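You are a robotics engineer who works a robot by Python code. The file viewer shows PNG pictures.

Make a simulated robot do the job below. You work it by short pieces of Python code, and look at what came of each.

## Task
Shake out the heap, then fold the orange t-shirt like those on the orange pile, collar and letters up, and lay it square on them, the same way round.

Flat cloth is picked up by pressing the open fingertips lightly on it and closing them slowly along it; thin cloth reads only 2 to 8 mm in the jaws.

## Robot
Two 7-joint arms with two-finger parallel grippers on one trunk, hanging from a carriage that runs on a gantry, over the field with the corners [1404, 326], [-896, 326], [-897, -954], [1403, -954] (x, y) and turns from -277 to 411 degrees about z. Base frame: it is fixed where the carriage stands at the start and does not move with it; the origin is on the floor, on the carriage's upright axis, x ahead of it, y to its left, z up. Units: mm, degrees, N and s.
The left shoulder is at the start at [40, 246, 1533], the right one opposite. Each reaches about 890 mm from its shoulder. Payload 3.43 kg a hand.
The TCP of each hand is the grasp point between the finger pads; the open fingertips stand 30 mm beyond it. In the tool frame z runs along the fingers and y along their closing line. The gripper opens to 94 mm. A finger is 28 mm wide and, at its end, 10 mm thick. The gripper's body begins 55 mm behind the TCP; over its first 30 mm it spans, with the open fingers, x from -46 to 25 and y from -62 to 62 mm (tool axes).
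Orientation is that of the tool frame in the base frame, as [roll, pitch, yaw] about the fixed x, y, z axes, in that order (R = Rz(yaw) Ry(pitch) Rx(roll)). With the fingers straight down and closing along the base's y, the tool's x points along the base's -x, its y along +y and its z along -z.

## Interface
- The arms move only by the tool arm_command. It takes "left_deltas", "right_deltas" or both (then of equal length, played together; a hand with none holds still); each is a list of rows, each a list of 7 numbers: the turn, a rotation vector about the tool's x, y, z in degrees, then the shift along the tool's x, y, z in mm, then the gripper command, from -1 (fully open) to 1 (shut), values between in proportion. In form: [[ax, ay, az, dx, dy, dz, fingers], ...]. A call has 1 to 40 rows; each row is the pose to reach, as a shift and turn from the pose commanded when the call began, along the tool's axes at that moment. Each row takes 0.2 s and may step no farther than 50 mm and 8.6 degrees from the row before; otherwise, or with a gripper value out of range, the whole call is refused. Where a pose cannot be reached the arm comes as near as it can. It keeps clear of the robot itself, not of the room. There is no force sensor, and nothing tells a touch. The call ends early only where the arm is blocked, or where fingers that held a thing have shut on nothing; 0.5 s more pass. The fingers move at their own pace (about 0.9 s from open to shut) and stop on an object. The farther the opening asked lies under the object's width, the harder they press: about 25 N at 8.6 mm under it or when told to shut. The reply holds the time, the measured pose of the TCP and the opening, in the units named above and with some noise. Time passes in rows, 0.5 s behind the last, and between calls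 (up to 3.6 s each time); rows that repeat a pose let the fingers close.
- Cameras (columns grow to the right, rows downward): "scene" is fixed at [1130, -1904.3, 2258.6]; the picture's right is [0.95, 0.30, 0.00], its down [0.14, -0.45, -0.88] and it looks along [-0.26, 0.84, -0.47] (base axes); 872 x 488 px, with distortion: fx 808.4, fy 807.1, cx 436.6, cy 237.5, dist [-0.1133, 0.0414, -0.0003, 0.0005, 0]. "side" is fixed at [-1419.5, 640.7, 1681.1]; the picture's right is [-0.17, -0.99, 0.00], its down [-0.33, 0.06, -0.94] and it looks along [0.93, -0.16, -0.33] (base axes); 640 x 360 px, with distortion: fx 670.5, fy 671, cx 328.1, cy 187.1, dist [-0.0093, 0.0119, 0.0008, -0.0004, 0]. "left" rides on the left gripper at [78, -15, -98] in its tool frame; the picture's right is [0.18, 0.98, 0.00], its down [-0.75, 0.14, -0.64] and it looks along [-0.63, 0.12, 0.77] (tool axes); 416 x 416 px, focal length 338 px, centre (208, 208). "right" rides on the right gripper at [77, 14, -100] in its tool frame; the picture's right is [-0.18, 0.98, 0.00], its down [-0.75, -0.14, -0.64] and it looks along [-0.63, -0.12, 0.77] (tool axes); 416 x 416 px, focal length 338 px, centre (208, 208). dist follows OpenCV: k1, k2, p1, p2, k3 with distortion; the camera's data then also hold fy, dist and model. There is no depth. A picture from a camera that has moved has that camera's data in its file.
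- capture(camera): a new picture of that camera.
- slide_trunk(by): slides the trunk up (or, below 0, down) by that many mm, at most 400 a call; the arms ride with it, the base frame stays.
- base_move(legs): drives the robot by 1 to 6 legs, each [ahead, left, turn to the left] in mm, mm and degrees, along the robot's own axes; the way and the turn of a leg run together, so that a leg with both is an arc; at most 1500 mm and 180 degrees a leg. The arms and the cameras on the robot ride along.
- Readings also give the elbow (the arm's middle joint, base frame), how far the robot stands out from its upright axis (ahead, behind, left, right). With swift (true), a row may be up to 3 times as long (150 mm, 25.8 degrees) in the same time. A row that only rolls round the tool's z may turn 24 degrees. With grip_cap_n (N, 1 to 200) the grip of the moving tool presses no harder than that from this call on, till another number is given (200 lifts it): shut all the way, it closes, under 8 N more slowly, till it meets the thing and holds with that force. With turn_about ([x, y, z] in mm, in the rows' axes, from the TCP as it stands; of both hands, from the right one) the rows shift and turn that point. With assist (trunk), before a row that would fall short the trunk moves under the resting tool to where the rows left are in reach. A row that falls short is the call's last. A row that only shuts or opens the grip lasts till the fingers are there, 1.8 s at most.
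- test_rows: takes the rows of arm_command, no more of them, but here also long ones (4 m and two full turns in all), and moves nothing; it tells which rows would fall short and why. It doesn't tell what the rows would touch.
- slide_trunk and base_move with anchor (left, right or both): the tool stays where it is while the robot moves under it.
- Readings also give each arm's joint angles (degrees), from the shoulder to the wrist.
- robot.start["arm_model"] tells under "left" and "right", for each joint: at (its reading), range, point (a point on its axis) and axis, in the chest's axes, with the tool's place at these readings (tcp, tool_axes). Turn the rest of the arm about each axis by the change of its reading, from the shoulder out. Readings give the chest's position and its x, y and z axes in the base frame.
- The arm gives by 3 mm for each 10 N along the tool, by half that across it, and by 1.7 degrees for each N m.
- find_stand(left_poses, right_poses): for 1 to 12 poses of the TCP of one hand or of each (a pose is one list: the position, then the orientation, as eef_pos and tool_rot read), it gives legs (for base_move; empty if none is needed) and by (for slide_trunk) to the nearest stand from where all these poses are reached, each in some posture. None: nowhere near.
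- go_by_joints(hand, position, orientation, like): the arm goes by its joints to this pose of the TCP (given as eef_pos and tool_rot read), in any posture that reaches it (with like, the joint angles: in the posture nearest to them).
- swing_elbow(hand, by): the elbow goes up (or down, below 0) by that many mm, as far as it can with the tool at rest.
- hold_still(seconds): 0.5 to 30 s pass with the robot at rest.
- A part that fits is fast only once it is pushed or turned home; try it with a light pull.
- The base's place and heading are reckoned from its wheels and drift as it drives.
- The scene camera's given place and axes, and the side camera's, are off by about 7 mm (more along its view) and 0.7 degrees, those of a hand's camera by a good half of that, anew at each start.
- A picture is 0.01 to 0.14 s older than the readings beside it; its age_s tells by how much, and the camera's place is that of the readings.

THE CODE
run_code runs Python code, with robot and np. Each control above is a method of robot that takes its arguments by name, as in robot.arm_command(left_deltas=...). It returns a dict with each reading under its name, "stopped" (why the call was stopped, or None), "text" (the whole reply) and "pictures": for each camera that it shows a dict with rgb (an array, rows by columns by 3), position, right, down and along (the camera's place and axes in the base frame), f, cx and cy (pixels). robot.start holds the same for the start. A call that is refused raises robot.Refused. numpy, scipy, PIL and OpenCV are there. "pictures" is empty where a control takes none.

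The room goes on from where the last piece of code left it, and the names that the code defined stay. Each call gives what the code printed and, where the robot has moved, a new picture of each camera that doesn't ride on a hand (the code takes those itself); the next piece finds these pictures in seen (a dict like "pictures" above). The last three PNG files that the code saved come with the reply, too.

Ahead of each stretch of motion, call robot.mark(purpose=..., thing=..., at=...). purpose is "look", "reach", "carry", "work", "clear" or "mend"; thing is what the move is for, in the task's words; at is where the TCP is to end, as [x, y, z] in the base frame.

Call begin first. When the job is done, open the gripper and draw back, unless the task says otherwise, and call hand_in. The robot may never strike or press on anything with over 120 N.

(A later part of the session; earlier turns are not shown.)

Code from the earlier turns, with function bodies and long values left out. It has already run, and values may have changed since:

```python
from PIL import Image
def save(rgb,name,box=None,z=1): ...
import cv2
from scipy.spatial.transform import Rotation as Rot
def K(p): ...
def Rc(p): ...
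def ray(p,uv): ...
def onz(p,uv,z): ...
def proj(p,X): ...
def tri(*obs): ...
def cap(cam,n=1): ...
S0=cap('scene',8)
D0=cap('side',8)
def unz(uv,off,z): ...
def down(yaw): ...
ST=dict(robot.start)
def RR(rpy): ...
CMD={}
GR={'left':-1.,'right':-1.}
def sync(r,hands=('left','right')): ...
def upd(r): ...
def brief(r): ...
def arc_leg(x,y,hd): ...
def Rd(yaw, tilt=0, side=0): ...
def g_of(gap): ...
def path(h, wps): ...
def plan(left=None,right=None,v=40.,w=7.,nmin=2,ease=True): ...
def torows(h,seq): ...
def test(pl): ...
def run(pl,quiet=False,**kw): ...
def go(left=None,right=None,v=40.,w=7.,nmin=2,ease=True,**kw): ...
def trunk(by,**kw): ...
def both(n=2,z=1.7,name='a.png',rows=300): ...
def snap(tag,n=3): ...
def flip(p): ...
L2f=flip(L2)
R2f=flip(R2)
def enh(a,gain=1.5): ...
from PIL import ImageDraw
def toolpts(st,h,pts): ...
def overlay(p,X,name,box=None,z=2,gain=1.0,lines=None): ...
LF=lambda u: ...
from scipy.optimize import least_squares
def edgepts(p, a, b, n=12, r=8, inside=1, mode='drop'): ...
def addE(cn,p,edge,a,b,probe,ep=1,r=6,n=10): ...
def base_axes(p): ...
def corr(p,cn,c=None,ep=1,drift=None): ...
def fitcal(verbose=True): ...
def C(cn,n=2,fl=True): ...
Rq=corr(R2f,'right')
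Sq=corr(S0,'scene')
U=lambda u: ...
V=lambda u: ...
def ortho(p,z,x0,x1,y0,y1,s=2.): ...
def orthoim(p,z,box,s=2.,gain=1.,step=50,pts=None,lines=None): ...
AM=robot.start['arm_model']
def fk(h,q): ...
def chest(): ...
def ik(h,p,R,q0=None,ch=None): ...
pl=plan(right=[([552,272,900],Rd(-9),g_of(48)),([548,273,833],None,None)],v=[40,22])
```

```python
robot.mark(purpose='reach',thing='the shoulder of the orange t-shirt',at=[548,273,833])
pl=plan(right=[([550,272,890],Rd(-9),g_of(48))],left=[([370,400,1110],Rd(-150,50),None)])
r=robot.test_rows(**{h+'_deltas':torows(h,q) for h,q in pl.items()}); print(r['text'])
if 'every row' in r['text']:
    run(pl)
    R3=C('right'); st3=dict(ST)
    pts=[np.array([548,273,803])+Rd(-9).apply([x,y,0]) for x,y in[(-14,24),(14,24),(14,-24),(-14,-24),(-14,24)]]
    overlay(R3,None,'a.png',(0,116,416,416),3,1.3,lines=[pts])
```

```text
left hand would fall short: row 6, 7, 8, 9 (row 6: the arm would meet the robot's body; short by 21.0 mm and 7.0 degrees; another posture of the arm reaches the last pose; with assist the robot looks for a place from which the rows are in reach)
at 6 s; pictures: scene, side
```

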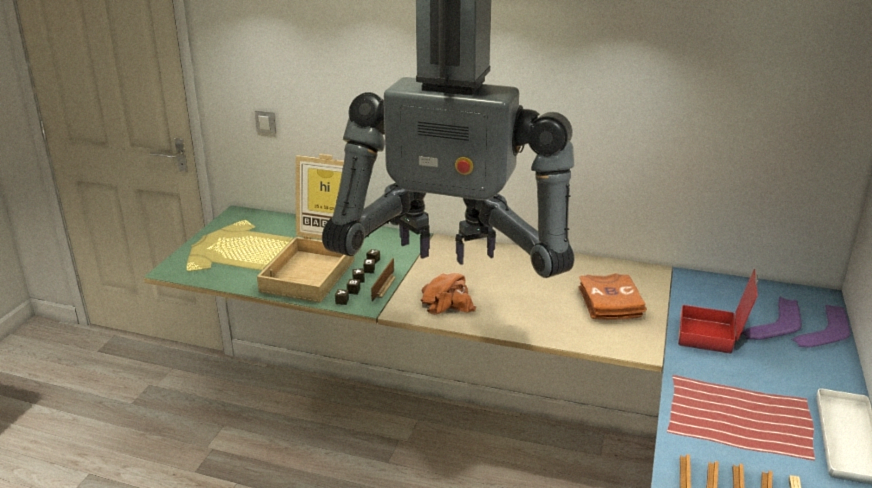

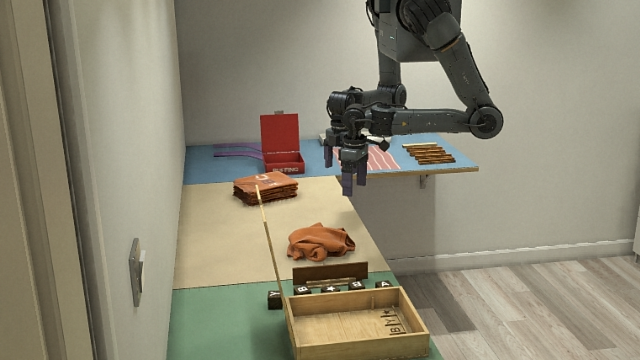

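```python
def tst(pl): return robot.test_rows(**{h+'_deltas':torows(h,q) for h,q in pl.items()})['text']
for p,R in[([400,400,1090],Rd(-135,45)),([420,430,1100],Rd(-140,50)),([400,400,1100],Rd(-125,50)),([430,450,1120],Rd(-140,60)),([420,420,1080],Rd(-150,40))]:
    print(p,tst(plan(right=[([550,272,890],Rd(-9),g_of(48))],left=[(p,R,None)]))[:150])
```

```text
[400, 400, 1090] left hand would fall short: row 4, 5, 6, 7, 8 (row 4: the arm would meet the robot's body; short by 23.0 mm and 7.0 degrees; another posture of the ar
[420, 430, 1100] left hand would fall short: row 5, 6, 7, 8, 9 (row 5: the arm would meet the robot's body; short by 24.0 mm and 7.0 degrees; another posture of the ar
[400, 400, 1100] left hand would fall short: row 4, 5, 6, 7, 8, 9 (row 4: the arm would meet the robot's body; short by 20.0 mm and 6.0 degrees; another posture of the
[430, 450, 1120] left hand would fall short: row 4, 5, 6, 7, 8, 9, 10 (row 4: the arm would meet the robot's body; short by 21.0 mm and 6.0 degrees; another posture of
[420, 420, 1080] left hand would fall short: row 5, 6, 7, 8 (row 5: the arm would meet the robot's body; short by 7.0 mm and 2.0 degrees; another posture of the arm re
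at 6 s; pictures: scene, side
```

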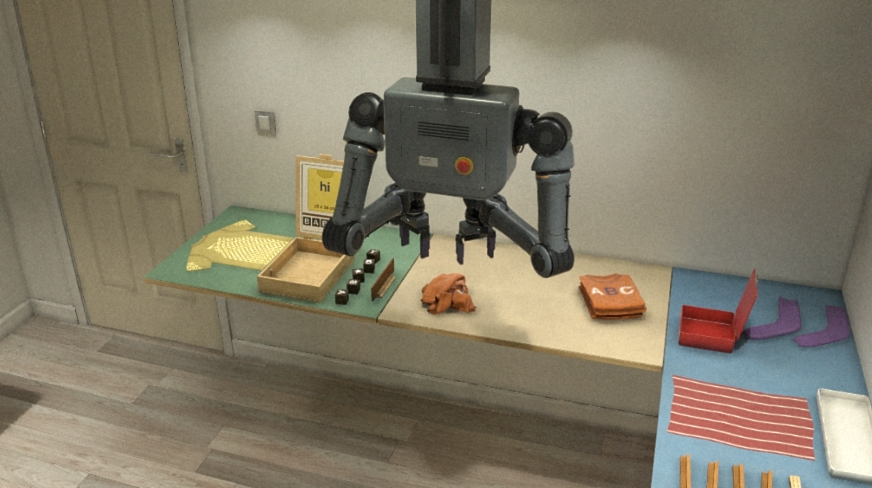

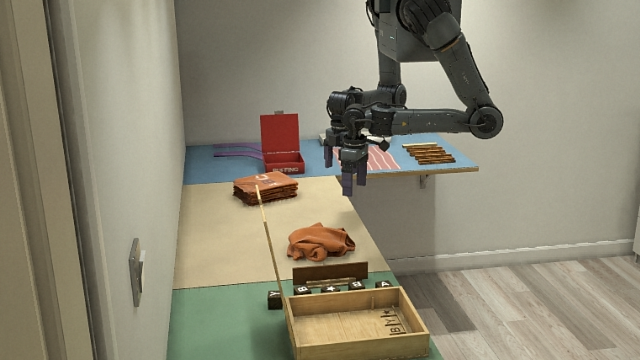

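```python
robot.mark(purpose='reach',thing='the shoulder of the orange t-shirt',at=[548,273,833])
go(right=[([549,272,890],Rd(-9),g_of(48))])
R3=C('right'); st3=dict(ST)
def jaw(p,R,gap,z=None):
    pts=[np.array(p,float)+R.apply([x,y,30]) for x,y in[(-14,gap/2),(14,gap/2),(14,-gap/2),(-14,-gap/2),(-14,gap/2)]]
    return pts
overlay(R3,None,'a.png',(0,116,416,416),3,1.3,lines=[jaw([548,273,833],Rd(-9),48)])
```

```text
right err [0.5 0.  0.5] 0.3
t 7.9 stopped None
  left [400.3, 245.2, 1050.4] [179.9, 0.2, -124.9] gap 93.9 q [-34.7, 5.4, -9.1, 130.4, -8.5, -95.1, -14.9] el [316.0, -108.0, 1238.0]
  right [549.5, 272.0, 890.5] [180.0, -0.2, -8.8] gap 47.7 q [3.2, 3.5, -55.3, 77.7, -19.2, -76.1, -8.3] el [834.0, 87.0, 1195.0]
  base [591.6, 13.2, 89.0] chest [591.5, 14.5, 1533.3]
at 8 s; pictures: scene, side, a.png
```

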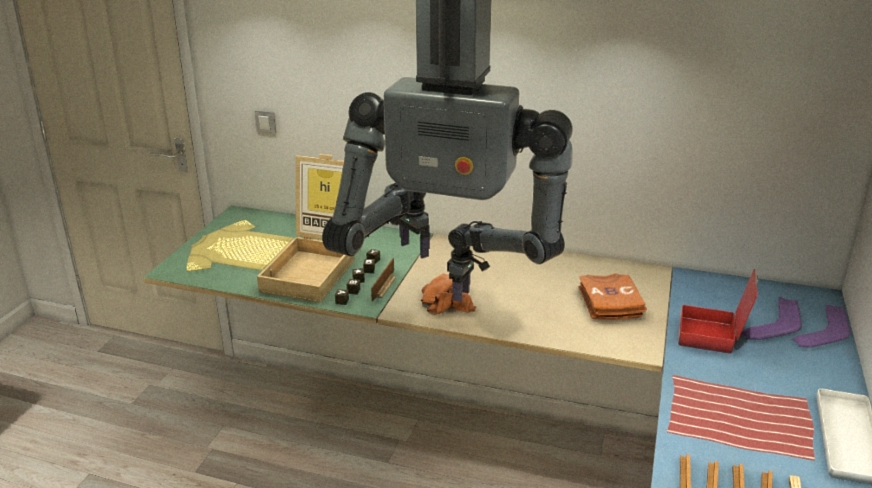

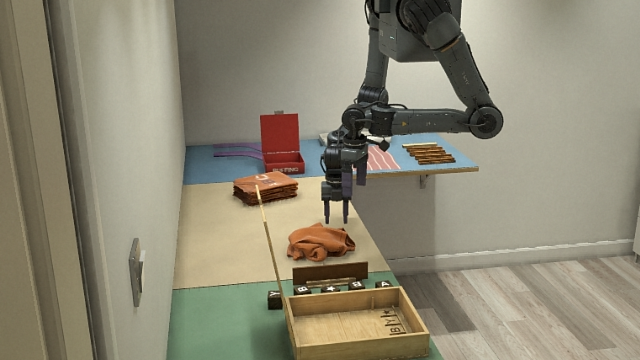

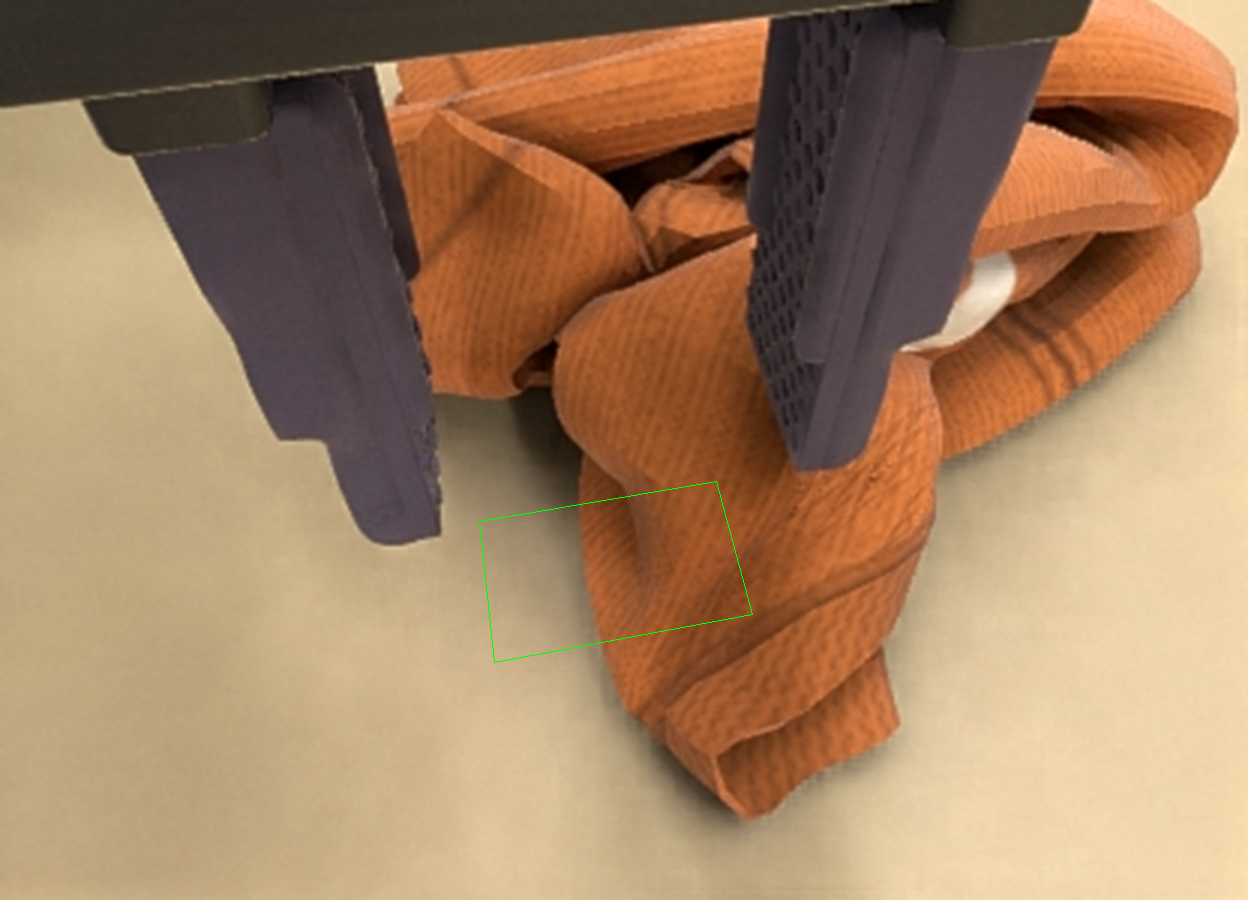

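```python
go(right=[([545,274,833],None,None)],v=18)
R4=C('right')
def close(hands,n=6,to=1.,dz=0.,extra=1):
    pl={}
    for h in hands:
        p,R=CMD[h]; g0=GR[h]
        pl[h]=[(p+[0,0,dz*(i+1)/n],R,g0+(to-g0)*(i+1)/n) for i in range(n)]
        pl[h]+=[pl[h][-1]]*extra
    return run(pl)
close(['right'],n=5)
R5=C('right')
save(np.hstack([R4['rgb'][116:],R5['rgb'][116:]])*1.3 .real.__float__() if False else np.clip(np.hstack([R4['rgb'][116:],R5['rgb'][116:]])*1.3,0,255),'a.png',None,2)
```

```text
right err [-0.4  0.8  4.2] 0.4
t 9.2 stopped None
  left [400.5, 245.3, 1050.3] [179.9, 0.2, -124.9] gap 93.9 q [-34.7, 5.4, -9.1, 130.3, -8.5, -95.1, -14.8] el [316.0, -108.0, 1238.0]
  right [544.6, 274.8, 837.2] [-179.6, 0.0, -9.0] gap 47.4 q [7.3, 0.4, -59.8, 63.3, -15.0, -65.7, -8.7] el [815.0, 109.0, 1199.0]
  base [591.7, 13.2, 89.0] chest [591.6, 14.6, 1533.6]
right err [-0.9  2.6  4.3] 0.6
t 11.9 stopped None
  left [400.2, 245.6, 1050.5] [179.9, 0.2, -124.9] gap 93.9 q [-34.8, 5.3, -9.0, 130.4, -8.5, -95.1, -14.9] el [316.0, -108.0, 1238.0]
  right [544.1, 276.6, 837.3] [-179.6, 0.5, -8.9] gap 3.7 q [7.2, 0.5, -59.4, 63.4, -15.3, -65.3, -8.9] el [815.0, 109.0, 1199.0]
  base [591.6, 13.2, 89.0] chest [591.4, 14.7, 1533.3]
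at 12 s; pictures: scene, side, a.png
```

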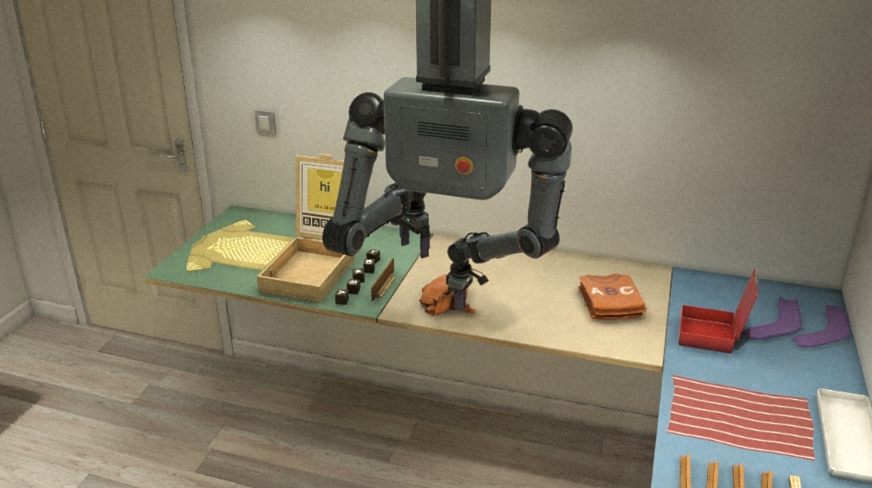

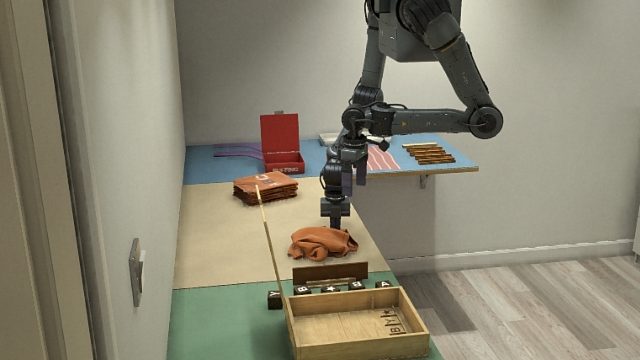

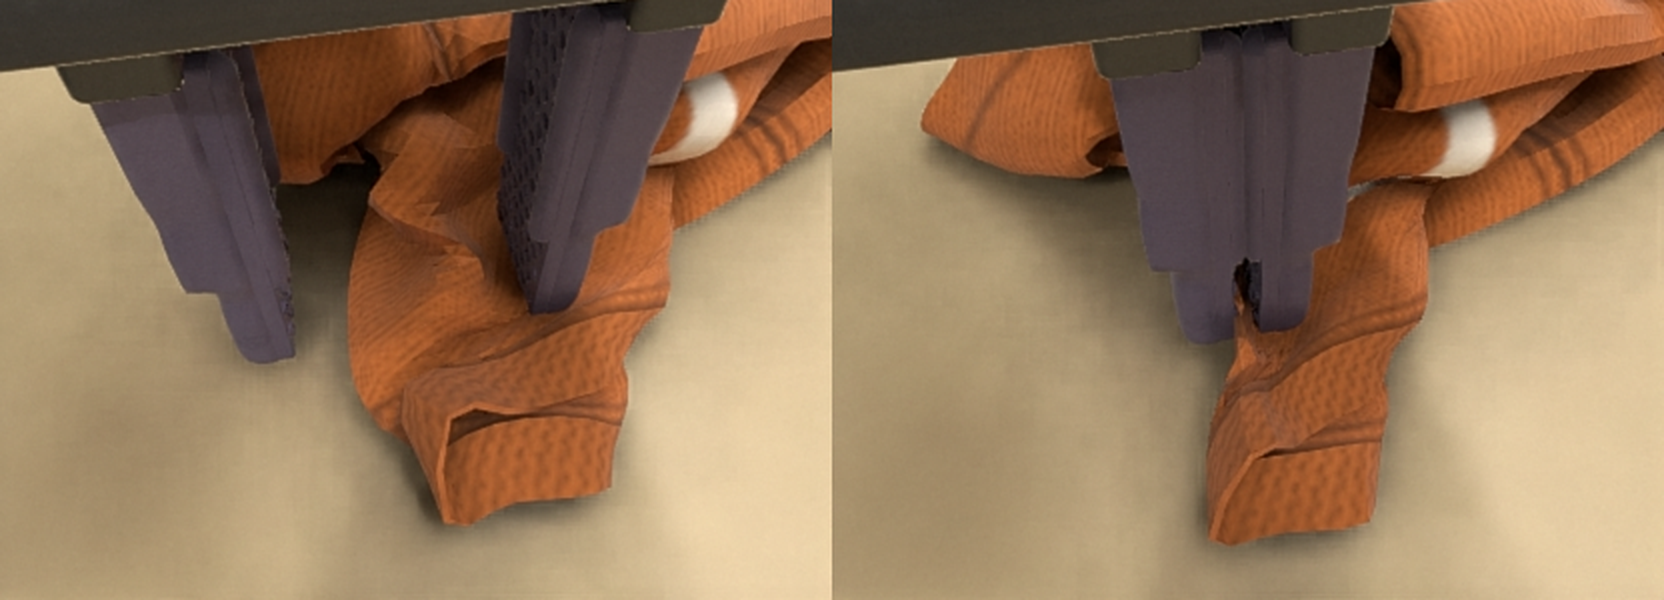

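```python
rw=[([555,290,920],Rd(-9,0,3)),([620,400,1120],Rd(-4,0,22)),([670,510,1320],Rd(0,0,50))]
cands=[[([390,280,1050],Rd(-115,12)),([380,370,1060],Rd(-108,42)),([400,430,1090],Rd(-140,60))],
       [([390,280,1040],Rd(-110,15)),([370,370,1040],Rd(-100,50)),([400,430,1080],Rd(-130,60))]]
for lw in cands:
    pl=plan(right=rw,left=lw,v=32); t=tst(pl); print(len(pl['right']),t[:300])
    if 'every row' in t: break
if 'every row' in t:
    robot.mark(purpose='work',thing='lift the heap to shake it out',at=[670,510,1320])
    run(pl)
    La=C('left');Ra=C('right');Sa=C('scene');Da=C('side')
    save(np.clip(np.hstack([La['rgb'],Ra['rgb']])*1.2,0,255),'a.png',None,2)
    save(Da['rgb'],'b.png',(170,0,420,260),4)
```

```text
19 every row is in reach
left err [-0.3  0.2  0. ] 0.1
right err [-0.8  0.6  0.3] 0.2
t 16.9 stopped None
  left [399.7, 430.2, 1090.0] [179.9, 60.0, -140.0] gap 93.9 q [-15.5, 10.9, 16.0, 107.3, -66.1, -19.2, 11.8] el [272.0, 1.0, 1207.0]
  right [669.2, 510.6, 1320.3] [-129.8, 0.0, 0.0] gap 3.4 q [23.6, 15.3, -35.5, 126.4, -29.0, -96.6, -23.7] el [913.0, 205.0, 1240.0]
  base [591.6, 13.2, 89.0] chest [591.4, 14.4, 1533.8]
at 18 s; pictures: scene, side, a.png, b.png
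```

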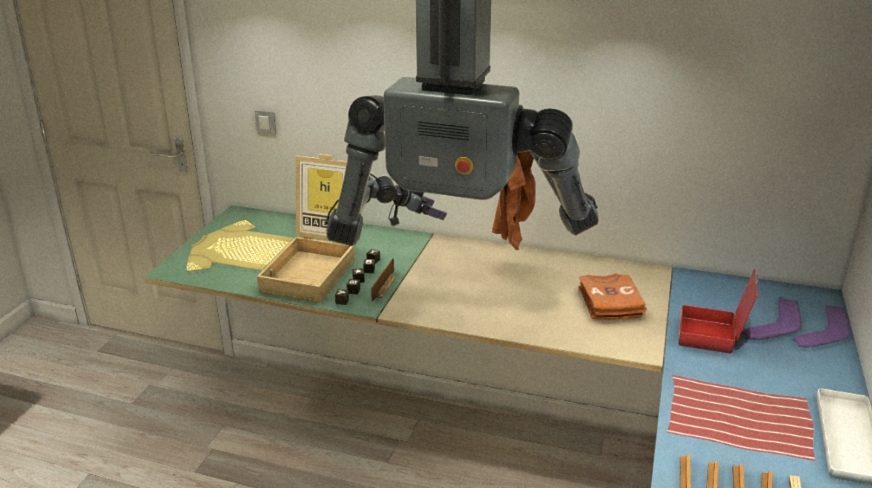

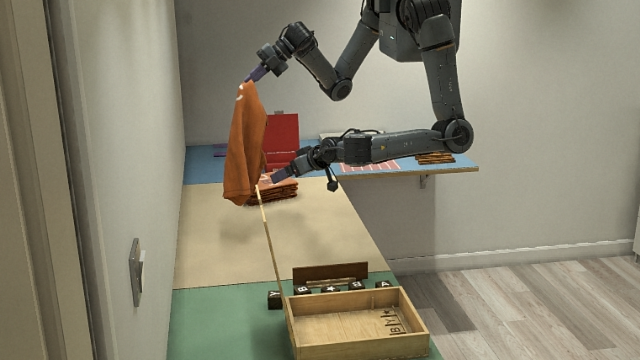

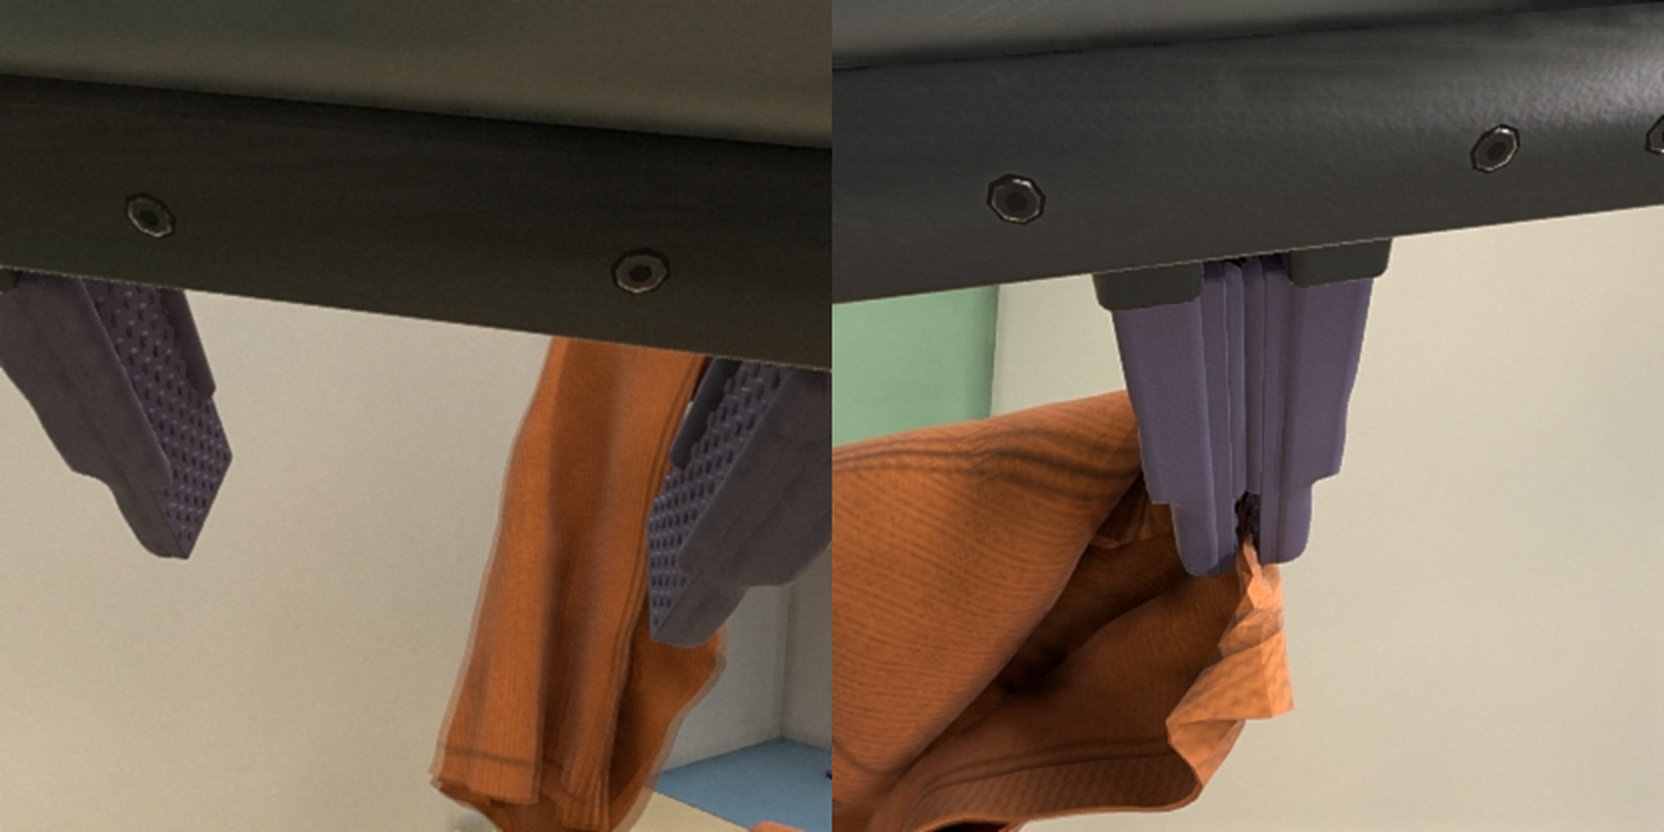

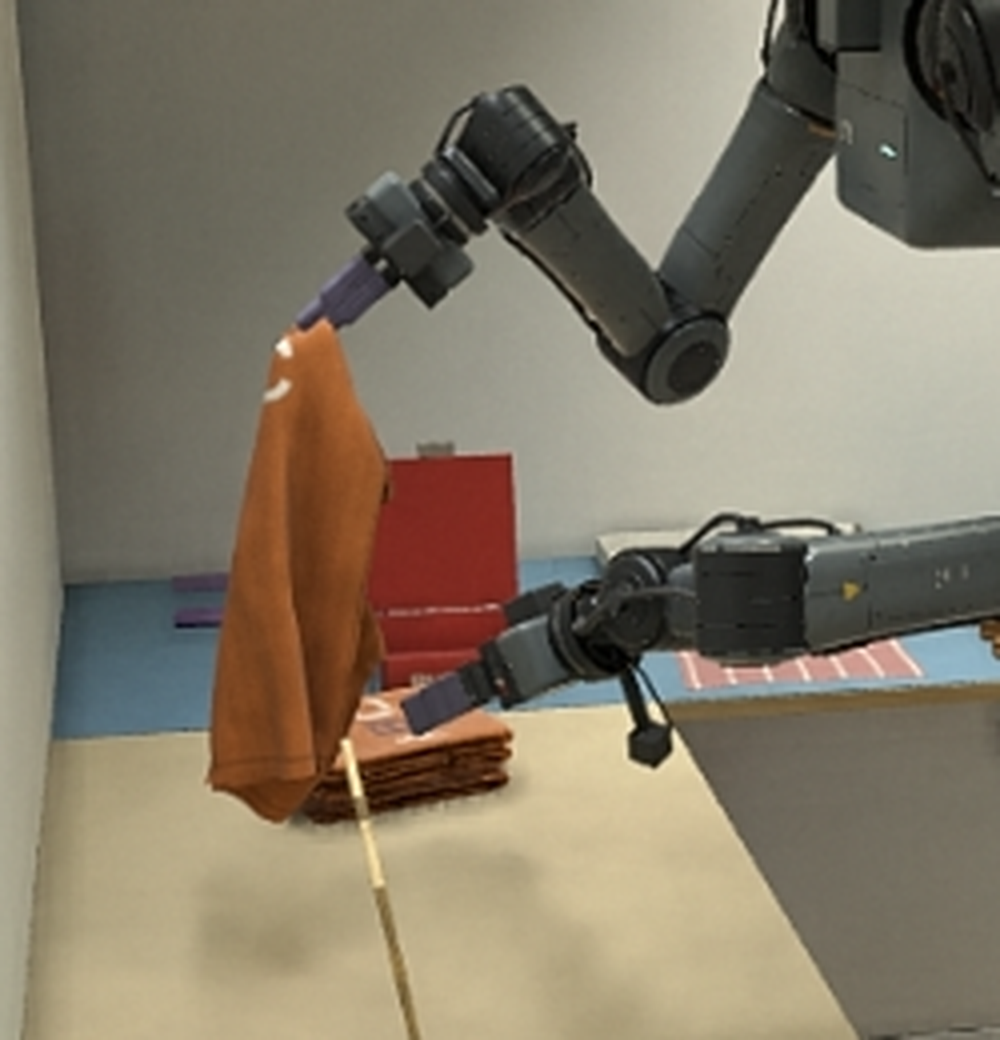

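```python
La=C('left',1);Ra=C('right',1);Sa=C('scene',4);Da=C('side',4)
save(np.clip(Ra['rgb']*1.3,0,255),'a.png',(0,116,416,416),3)
save(np.clip(Da['rgb']*1.3,0,255),'b.png',(210,50,300,215),7)
save(np.clip(Sa['rgb']*1.3,0,255),'c.png',(475,140,555,260),8)
print(proj(Da,toolpts(ST,'right',[[0,0,30]])))
```

```text
[[246.22321807  83.40987611]]
at 21 s; pictures: a.png, b.png, c.png
```

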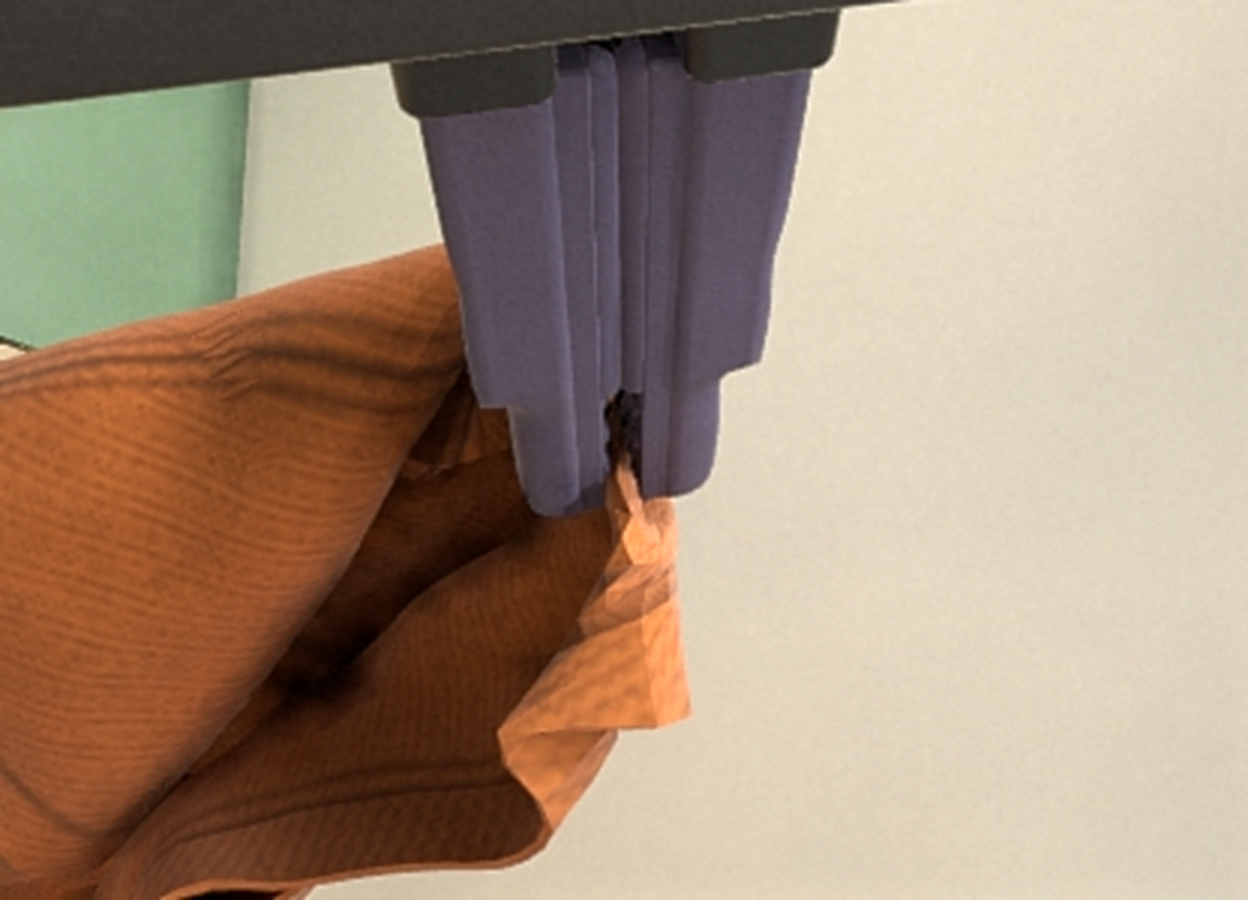

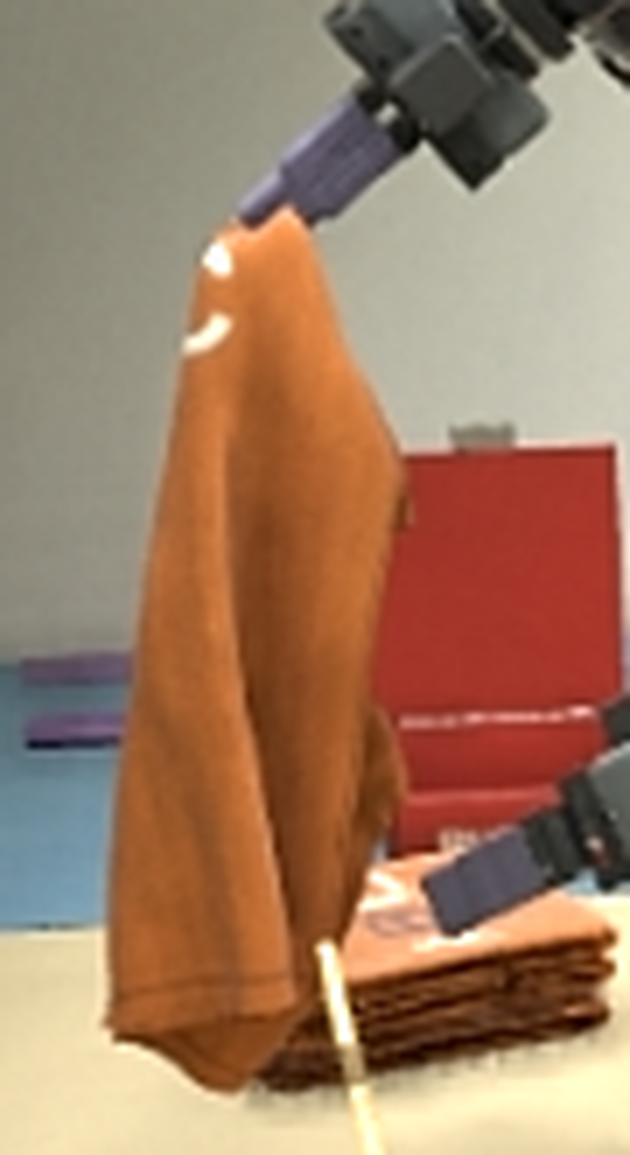

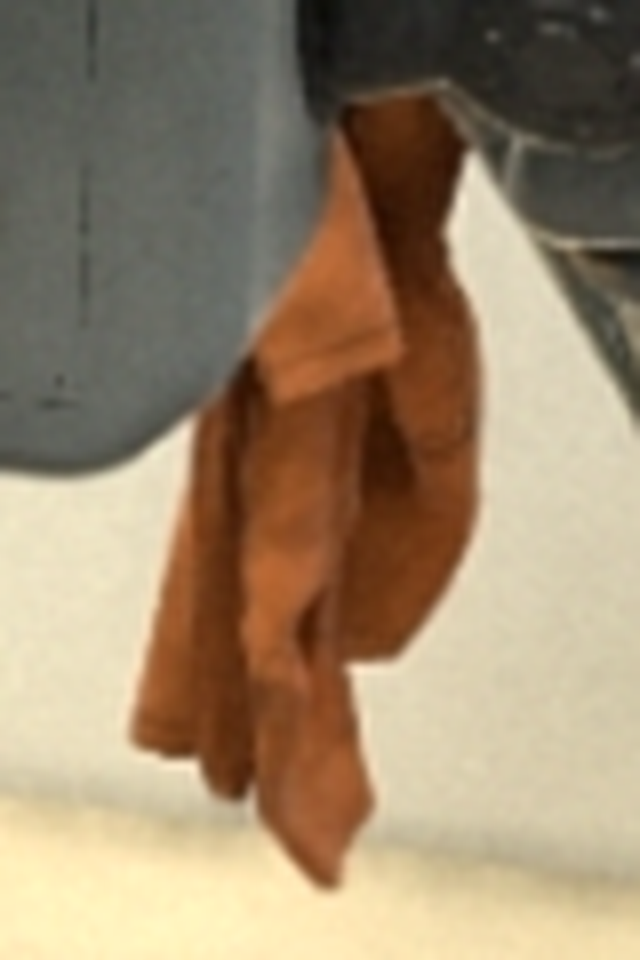

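```python
Rw=lambda ax,a:Rot.from_euler(ax,a,degrees=True)
Rr=Rw('x',42)*Rd(-110)
print(ik('right',[670,530,1310],Rr), ik('left',[565,300,1100],Rd(-115,82)))
pl=plan(right=[([670,530,1310],Rr)],left=[([560,300,1100],Rd(-118,82),g_of(70))],w=8); t=tst(pl); print(len(pl['right']),t[:300])
if 'every row' in t:
    robot.mark(purpose='reach',thing='the other shoulder of the orange t-shirt',at=[560,300,1100])
    run(pl)
    La=C('left',1);Sa=C('scene',1);Da=C('side',1)
    La=C('left',1);Sa=C('scene',1);Da=C('side',1)
    save(np.clip(La['rgb']*1.3,0,255),'a.png',(0,116,416,416),3)
    save(np.clip(Da['rgb']*1.3,0,255),'b.png',(200,50,330,215),6)
```

```text
(array([  27.,   15.,  -41.,  121.,    8., -100.,   55.]), 0.0, array([ 908.,  221., 1248.])) (array([-50., -11., -10., 113., -23.,  10., -24.]), 0.0, array([ 413., -176., 1297.]))
15 every row is in reach
left err [ 0.3  0.1 -0.2] 0.3
right err [-0.2  0.9 -0.3] 0.2
t 24.5 stopped None
  left [560.3, 300.1, 1099.8] [179.9, 81.7, -118.0] gap 69.1 q [-49.1, -9.0, -9.1, 113.8, -24.8, 8.5, -22.1] el [400.0, -174.0, 1292.0]
  right [669.8, 530.9, 1309.7] [163.1, 38.9, -116.0] gap 3.4 q [27.0, 14.4, -41.1, 120.7, 7.0, -99.8, 55.4] el [906.0, 221.0, 1247.0]
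  base [591.6, 13.2, 89.0] chest [591.5, 14.5, 1533.7]
at 25 s; pictures: scene, side, a.png, b.png
```

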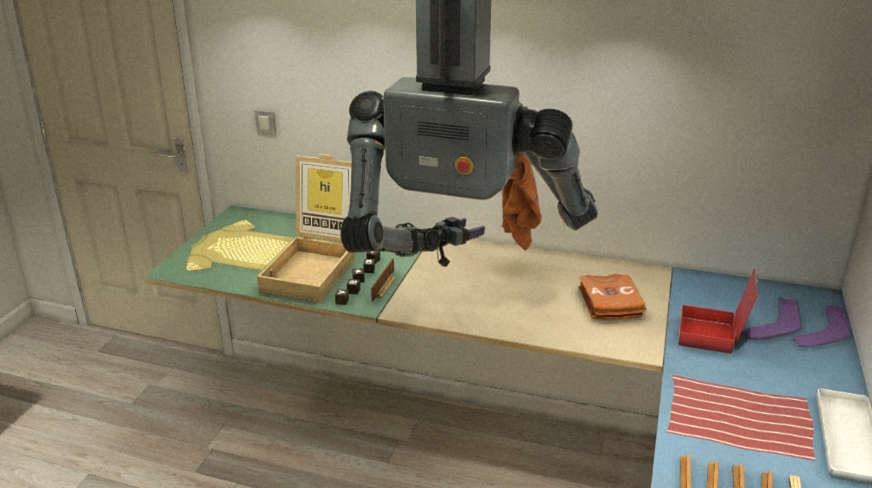

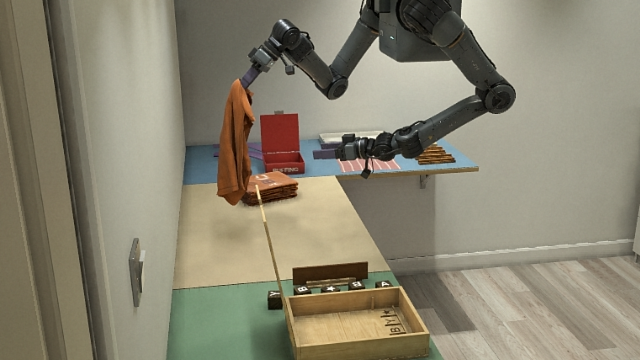

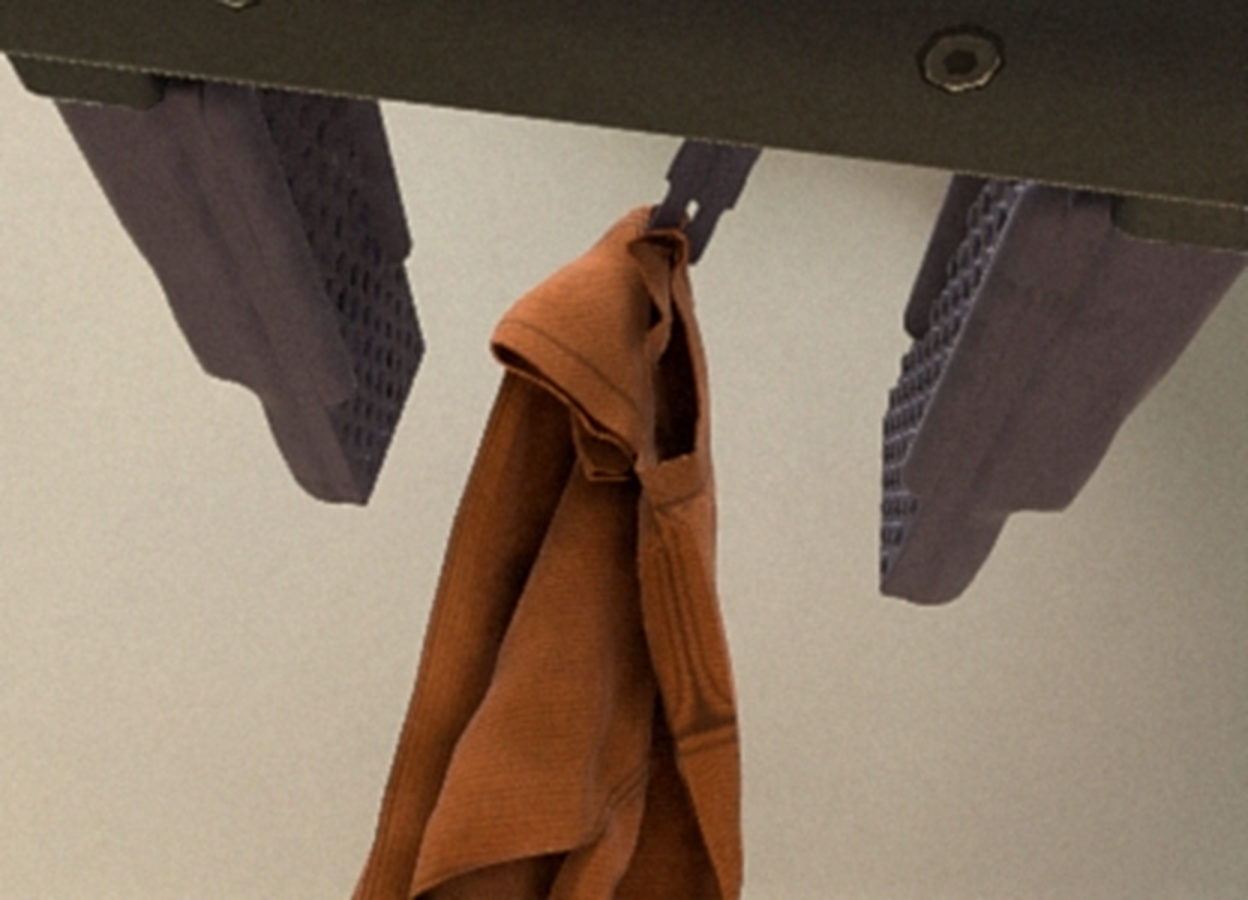

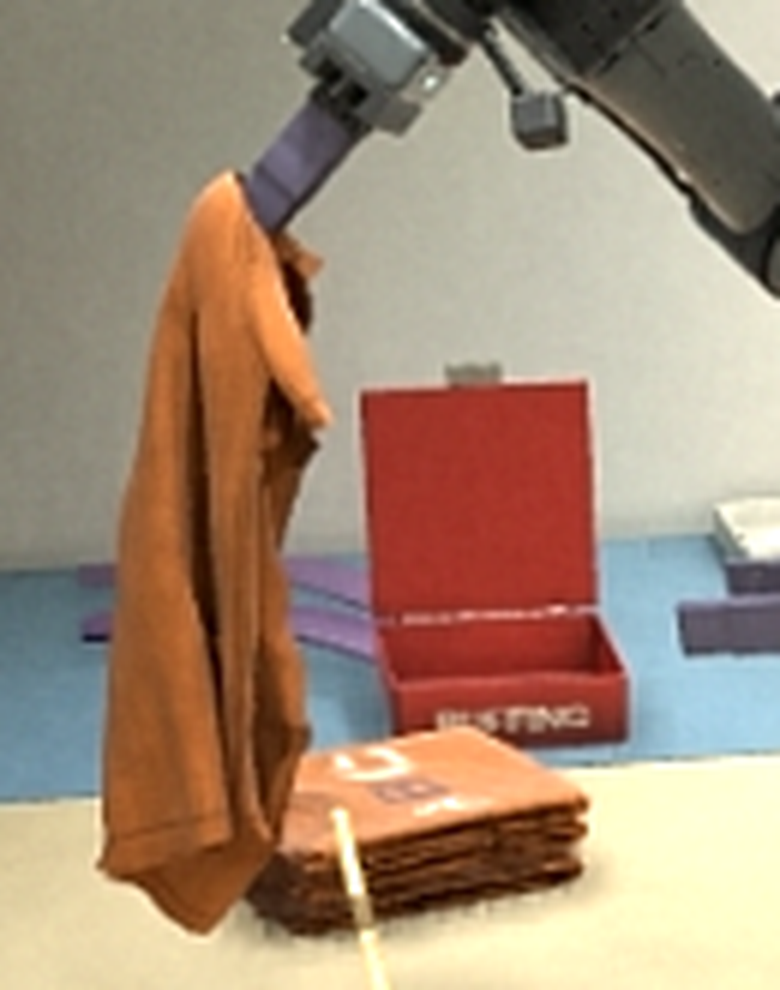

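```python
for i in range(3): cap('side',3)
La=C('left',2);Sa=C('scene',4);Da=C('side',4);Lb=C('left',2)
print(np.abs(La['rgb']-Lb['rgb']).mean()); La=Lb
save(np.clip(La['rgb']*1.5,0,255),'a.png',(150,170,290,416),5)
def epi(p,uv,ds):
    o,v=ray(p,uv); return np.array([o+v*d_ for d_ in ds])
l1=epi(La,LF((710,740)),np.arange(300,421,20)); l2=epi(La,LF((675,505)),np.arange(300,421,20))
print(l1.round(),l2.round())
overlay(Da,np.vstack([l1,l2]),'b.png',(205,70,285,210),8,1.4)
overlay(Sa,np.vstack([l1,l2]),'c.png',(485,145,555,255),10,1.4)
```

```text
3.2194366756040433
[[ 667.  456. 1081.]
 [ 677.  473. 1084.]
 [ 686.  490. 1087.]
 [ 696.  507. 1089.]
 [ 706.  525. 1092.]
 [ 716.  542. 1095.]
 [ 726.  559. 1098.]] [[ 644.  452. 1139.]
 [ 652.  469. 1146.]
 [ 661.  486. 1152.]
 [ 669.  503. 1159.]
 [ 677.  520. 1165.]
 [ 686.  537. 1172.]
 [ 694.  554. 1178.]]
at 25 s; pictures: a.png, b.png, c.png
```

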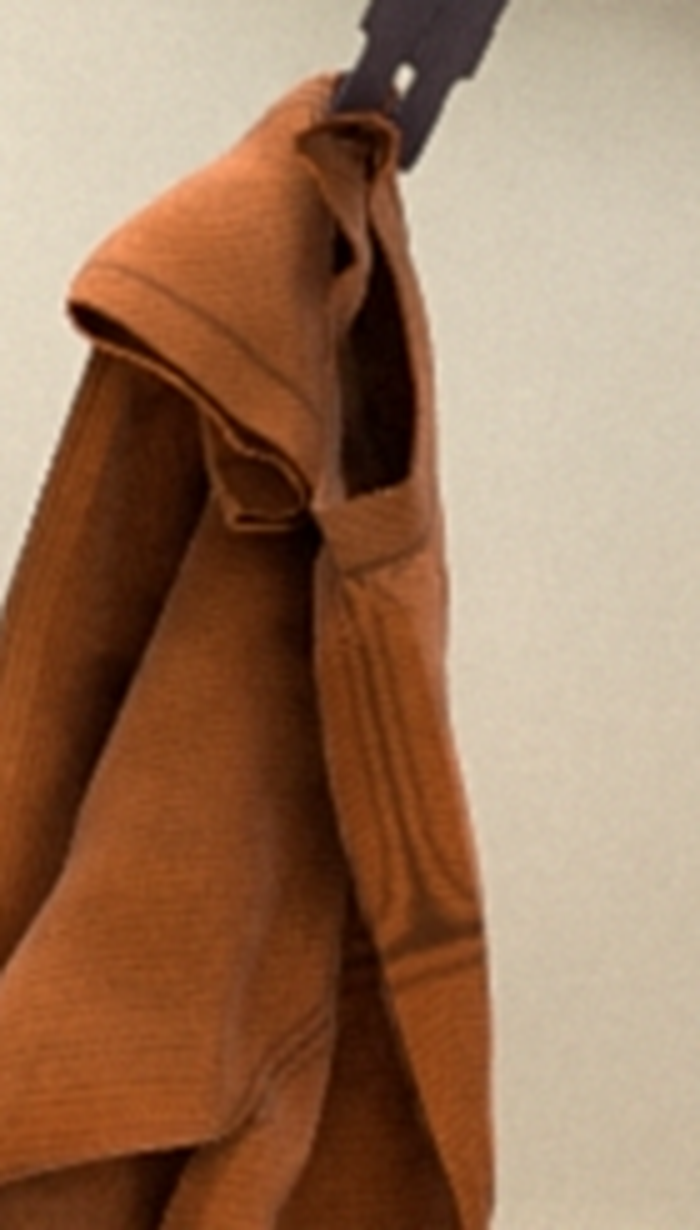

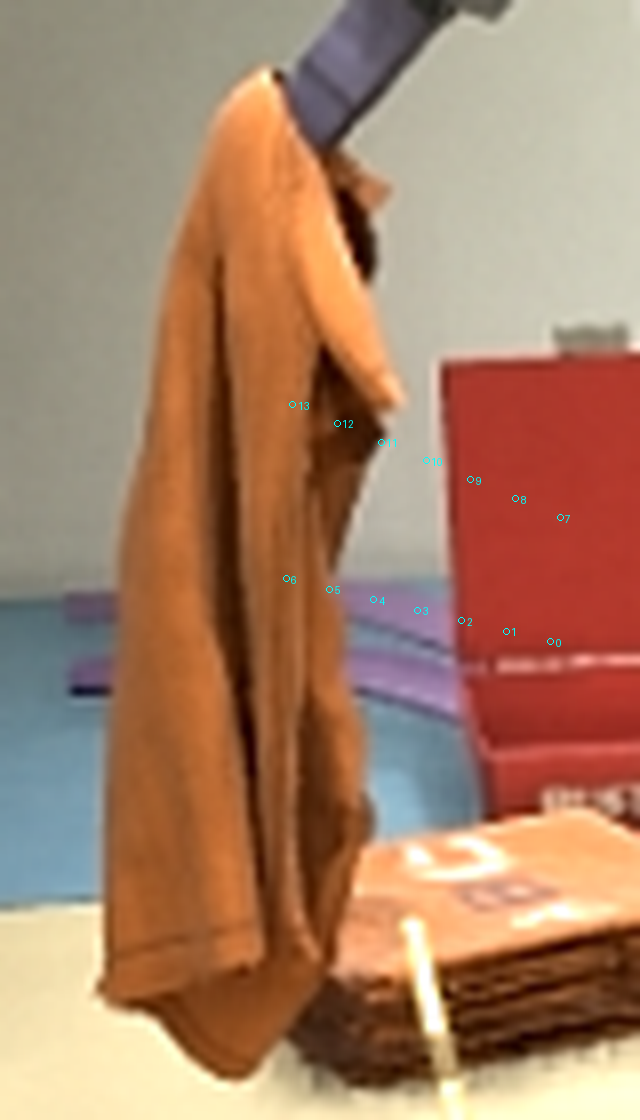

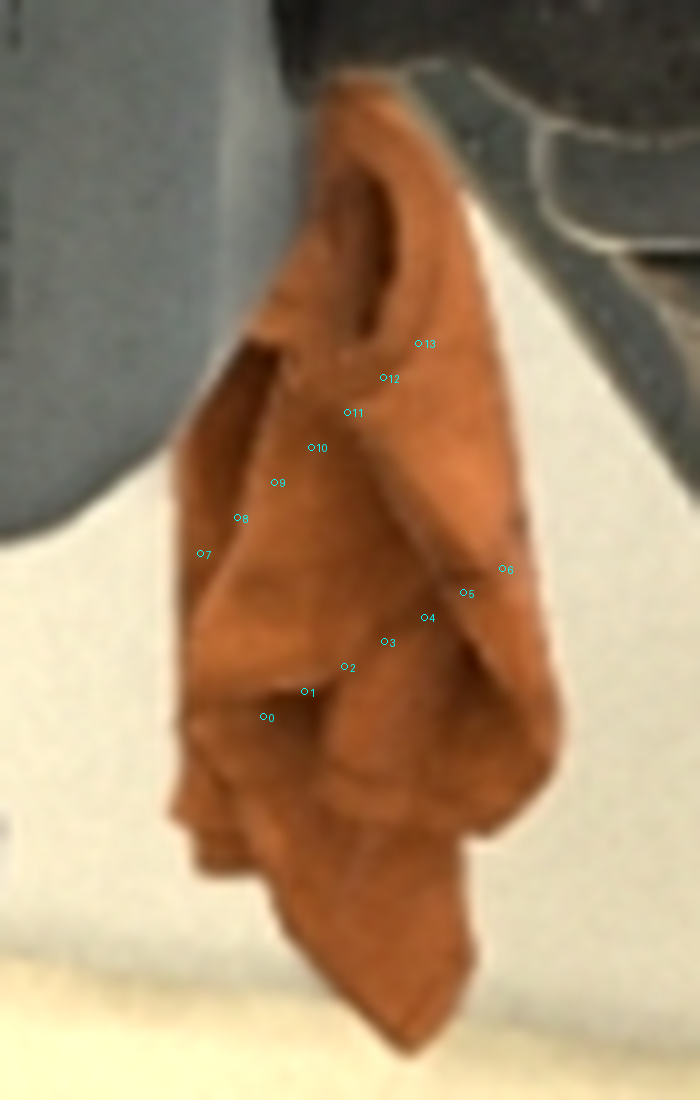

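```python
def Rax(z,x):
    z=np.array(z,float);z/=np.linalg.norm(z);x=np.array(x,float);x=x-z*(x@z);x/=np.linalg.norm(x)
    return Rot.from_matrix(np.array([x,np.cross(z,x),z]).T)
ap=np.array([.39,.92,.05]);ap/=np.linalg.norm(ap);ridge=np.array([.456,.252,-.853]);G=np.array([709,540,1112.])
Rl=Rax(ap,ridge)
pl=plan(left=[(G-ap*75,Rl,g_of(40))],v=35); t=tst(pl); print(t[:300])
if 'every row' in t:
    robot.mark(purpose='reach',thing='the other shoulder of the orange t-shirt',at=list(G-8*ap))
    run(pl)
    Lc=C('left',2)
    overlay(Lc,[G,[718,545,1095],[680,524,1166]],'a.png',(0,116,416,416),3,1.4,lines=[jaw(G-8*ap,Rl,40)])
```

```text
every row is in reach
left err [ 0.2  0.4 -0.1] 0.2
t 27.8 stopped None
  left [680.0, 471.4, 1108.2] [-82.0, 69.7, -15.6] gap 40.6 q [-11.8, -6.9, -34.7, 84.7, 10.8, 16.1, 10.2] el [403.0, 15.0, 1201.0]
  right [669.8, 530.2, 1310.1] [163.2, 38.9, -115.9] gap 3.4 q [27.0, 14.4, -41.1, 120.8, 6.9, -100.0, 55.4] el [906.0, 221.0, 1247.0]
  base [591.6, 13.2, 89.0] chest [591.5, 14.5, 1533.0]
at 28 s; pictures: scene, side, a.png
```

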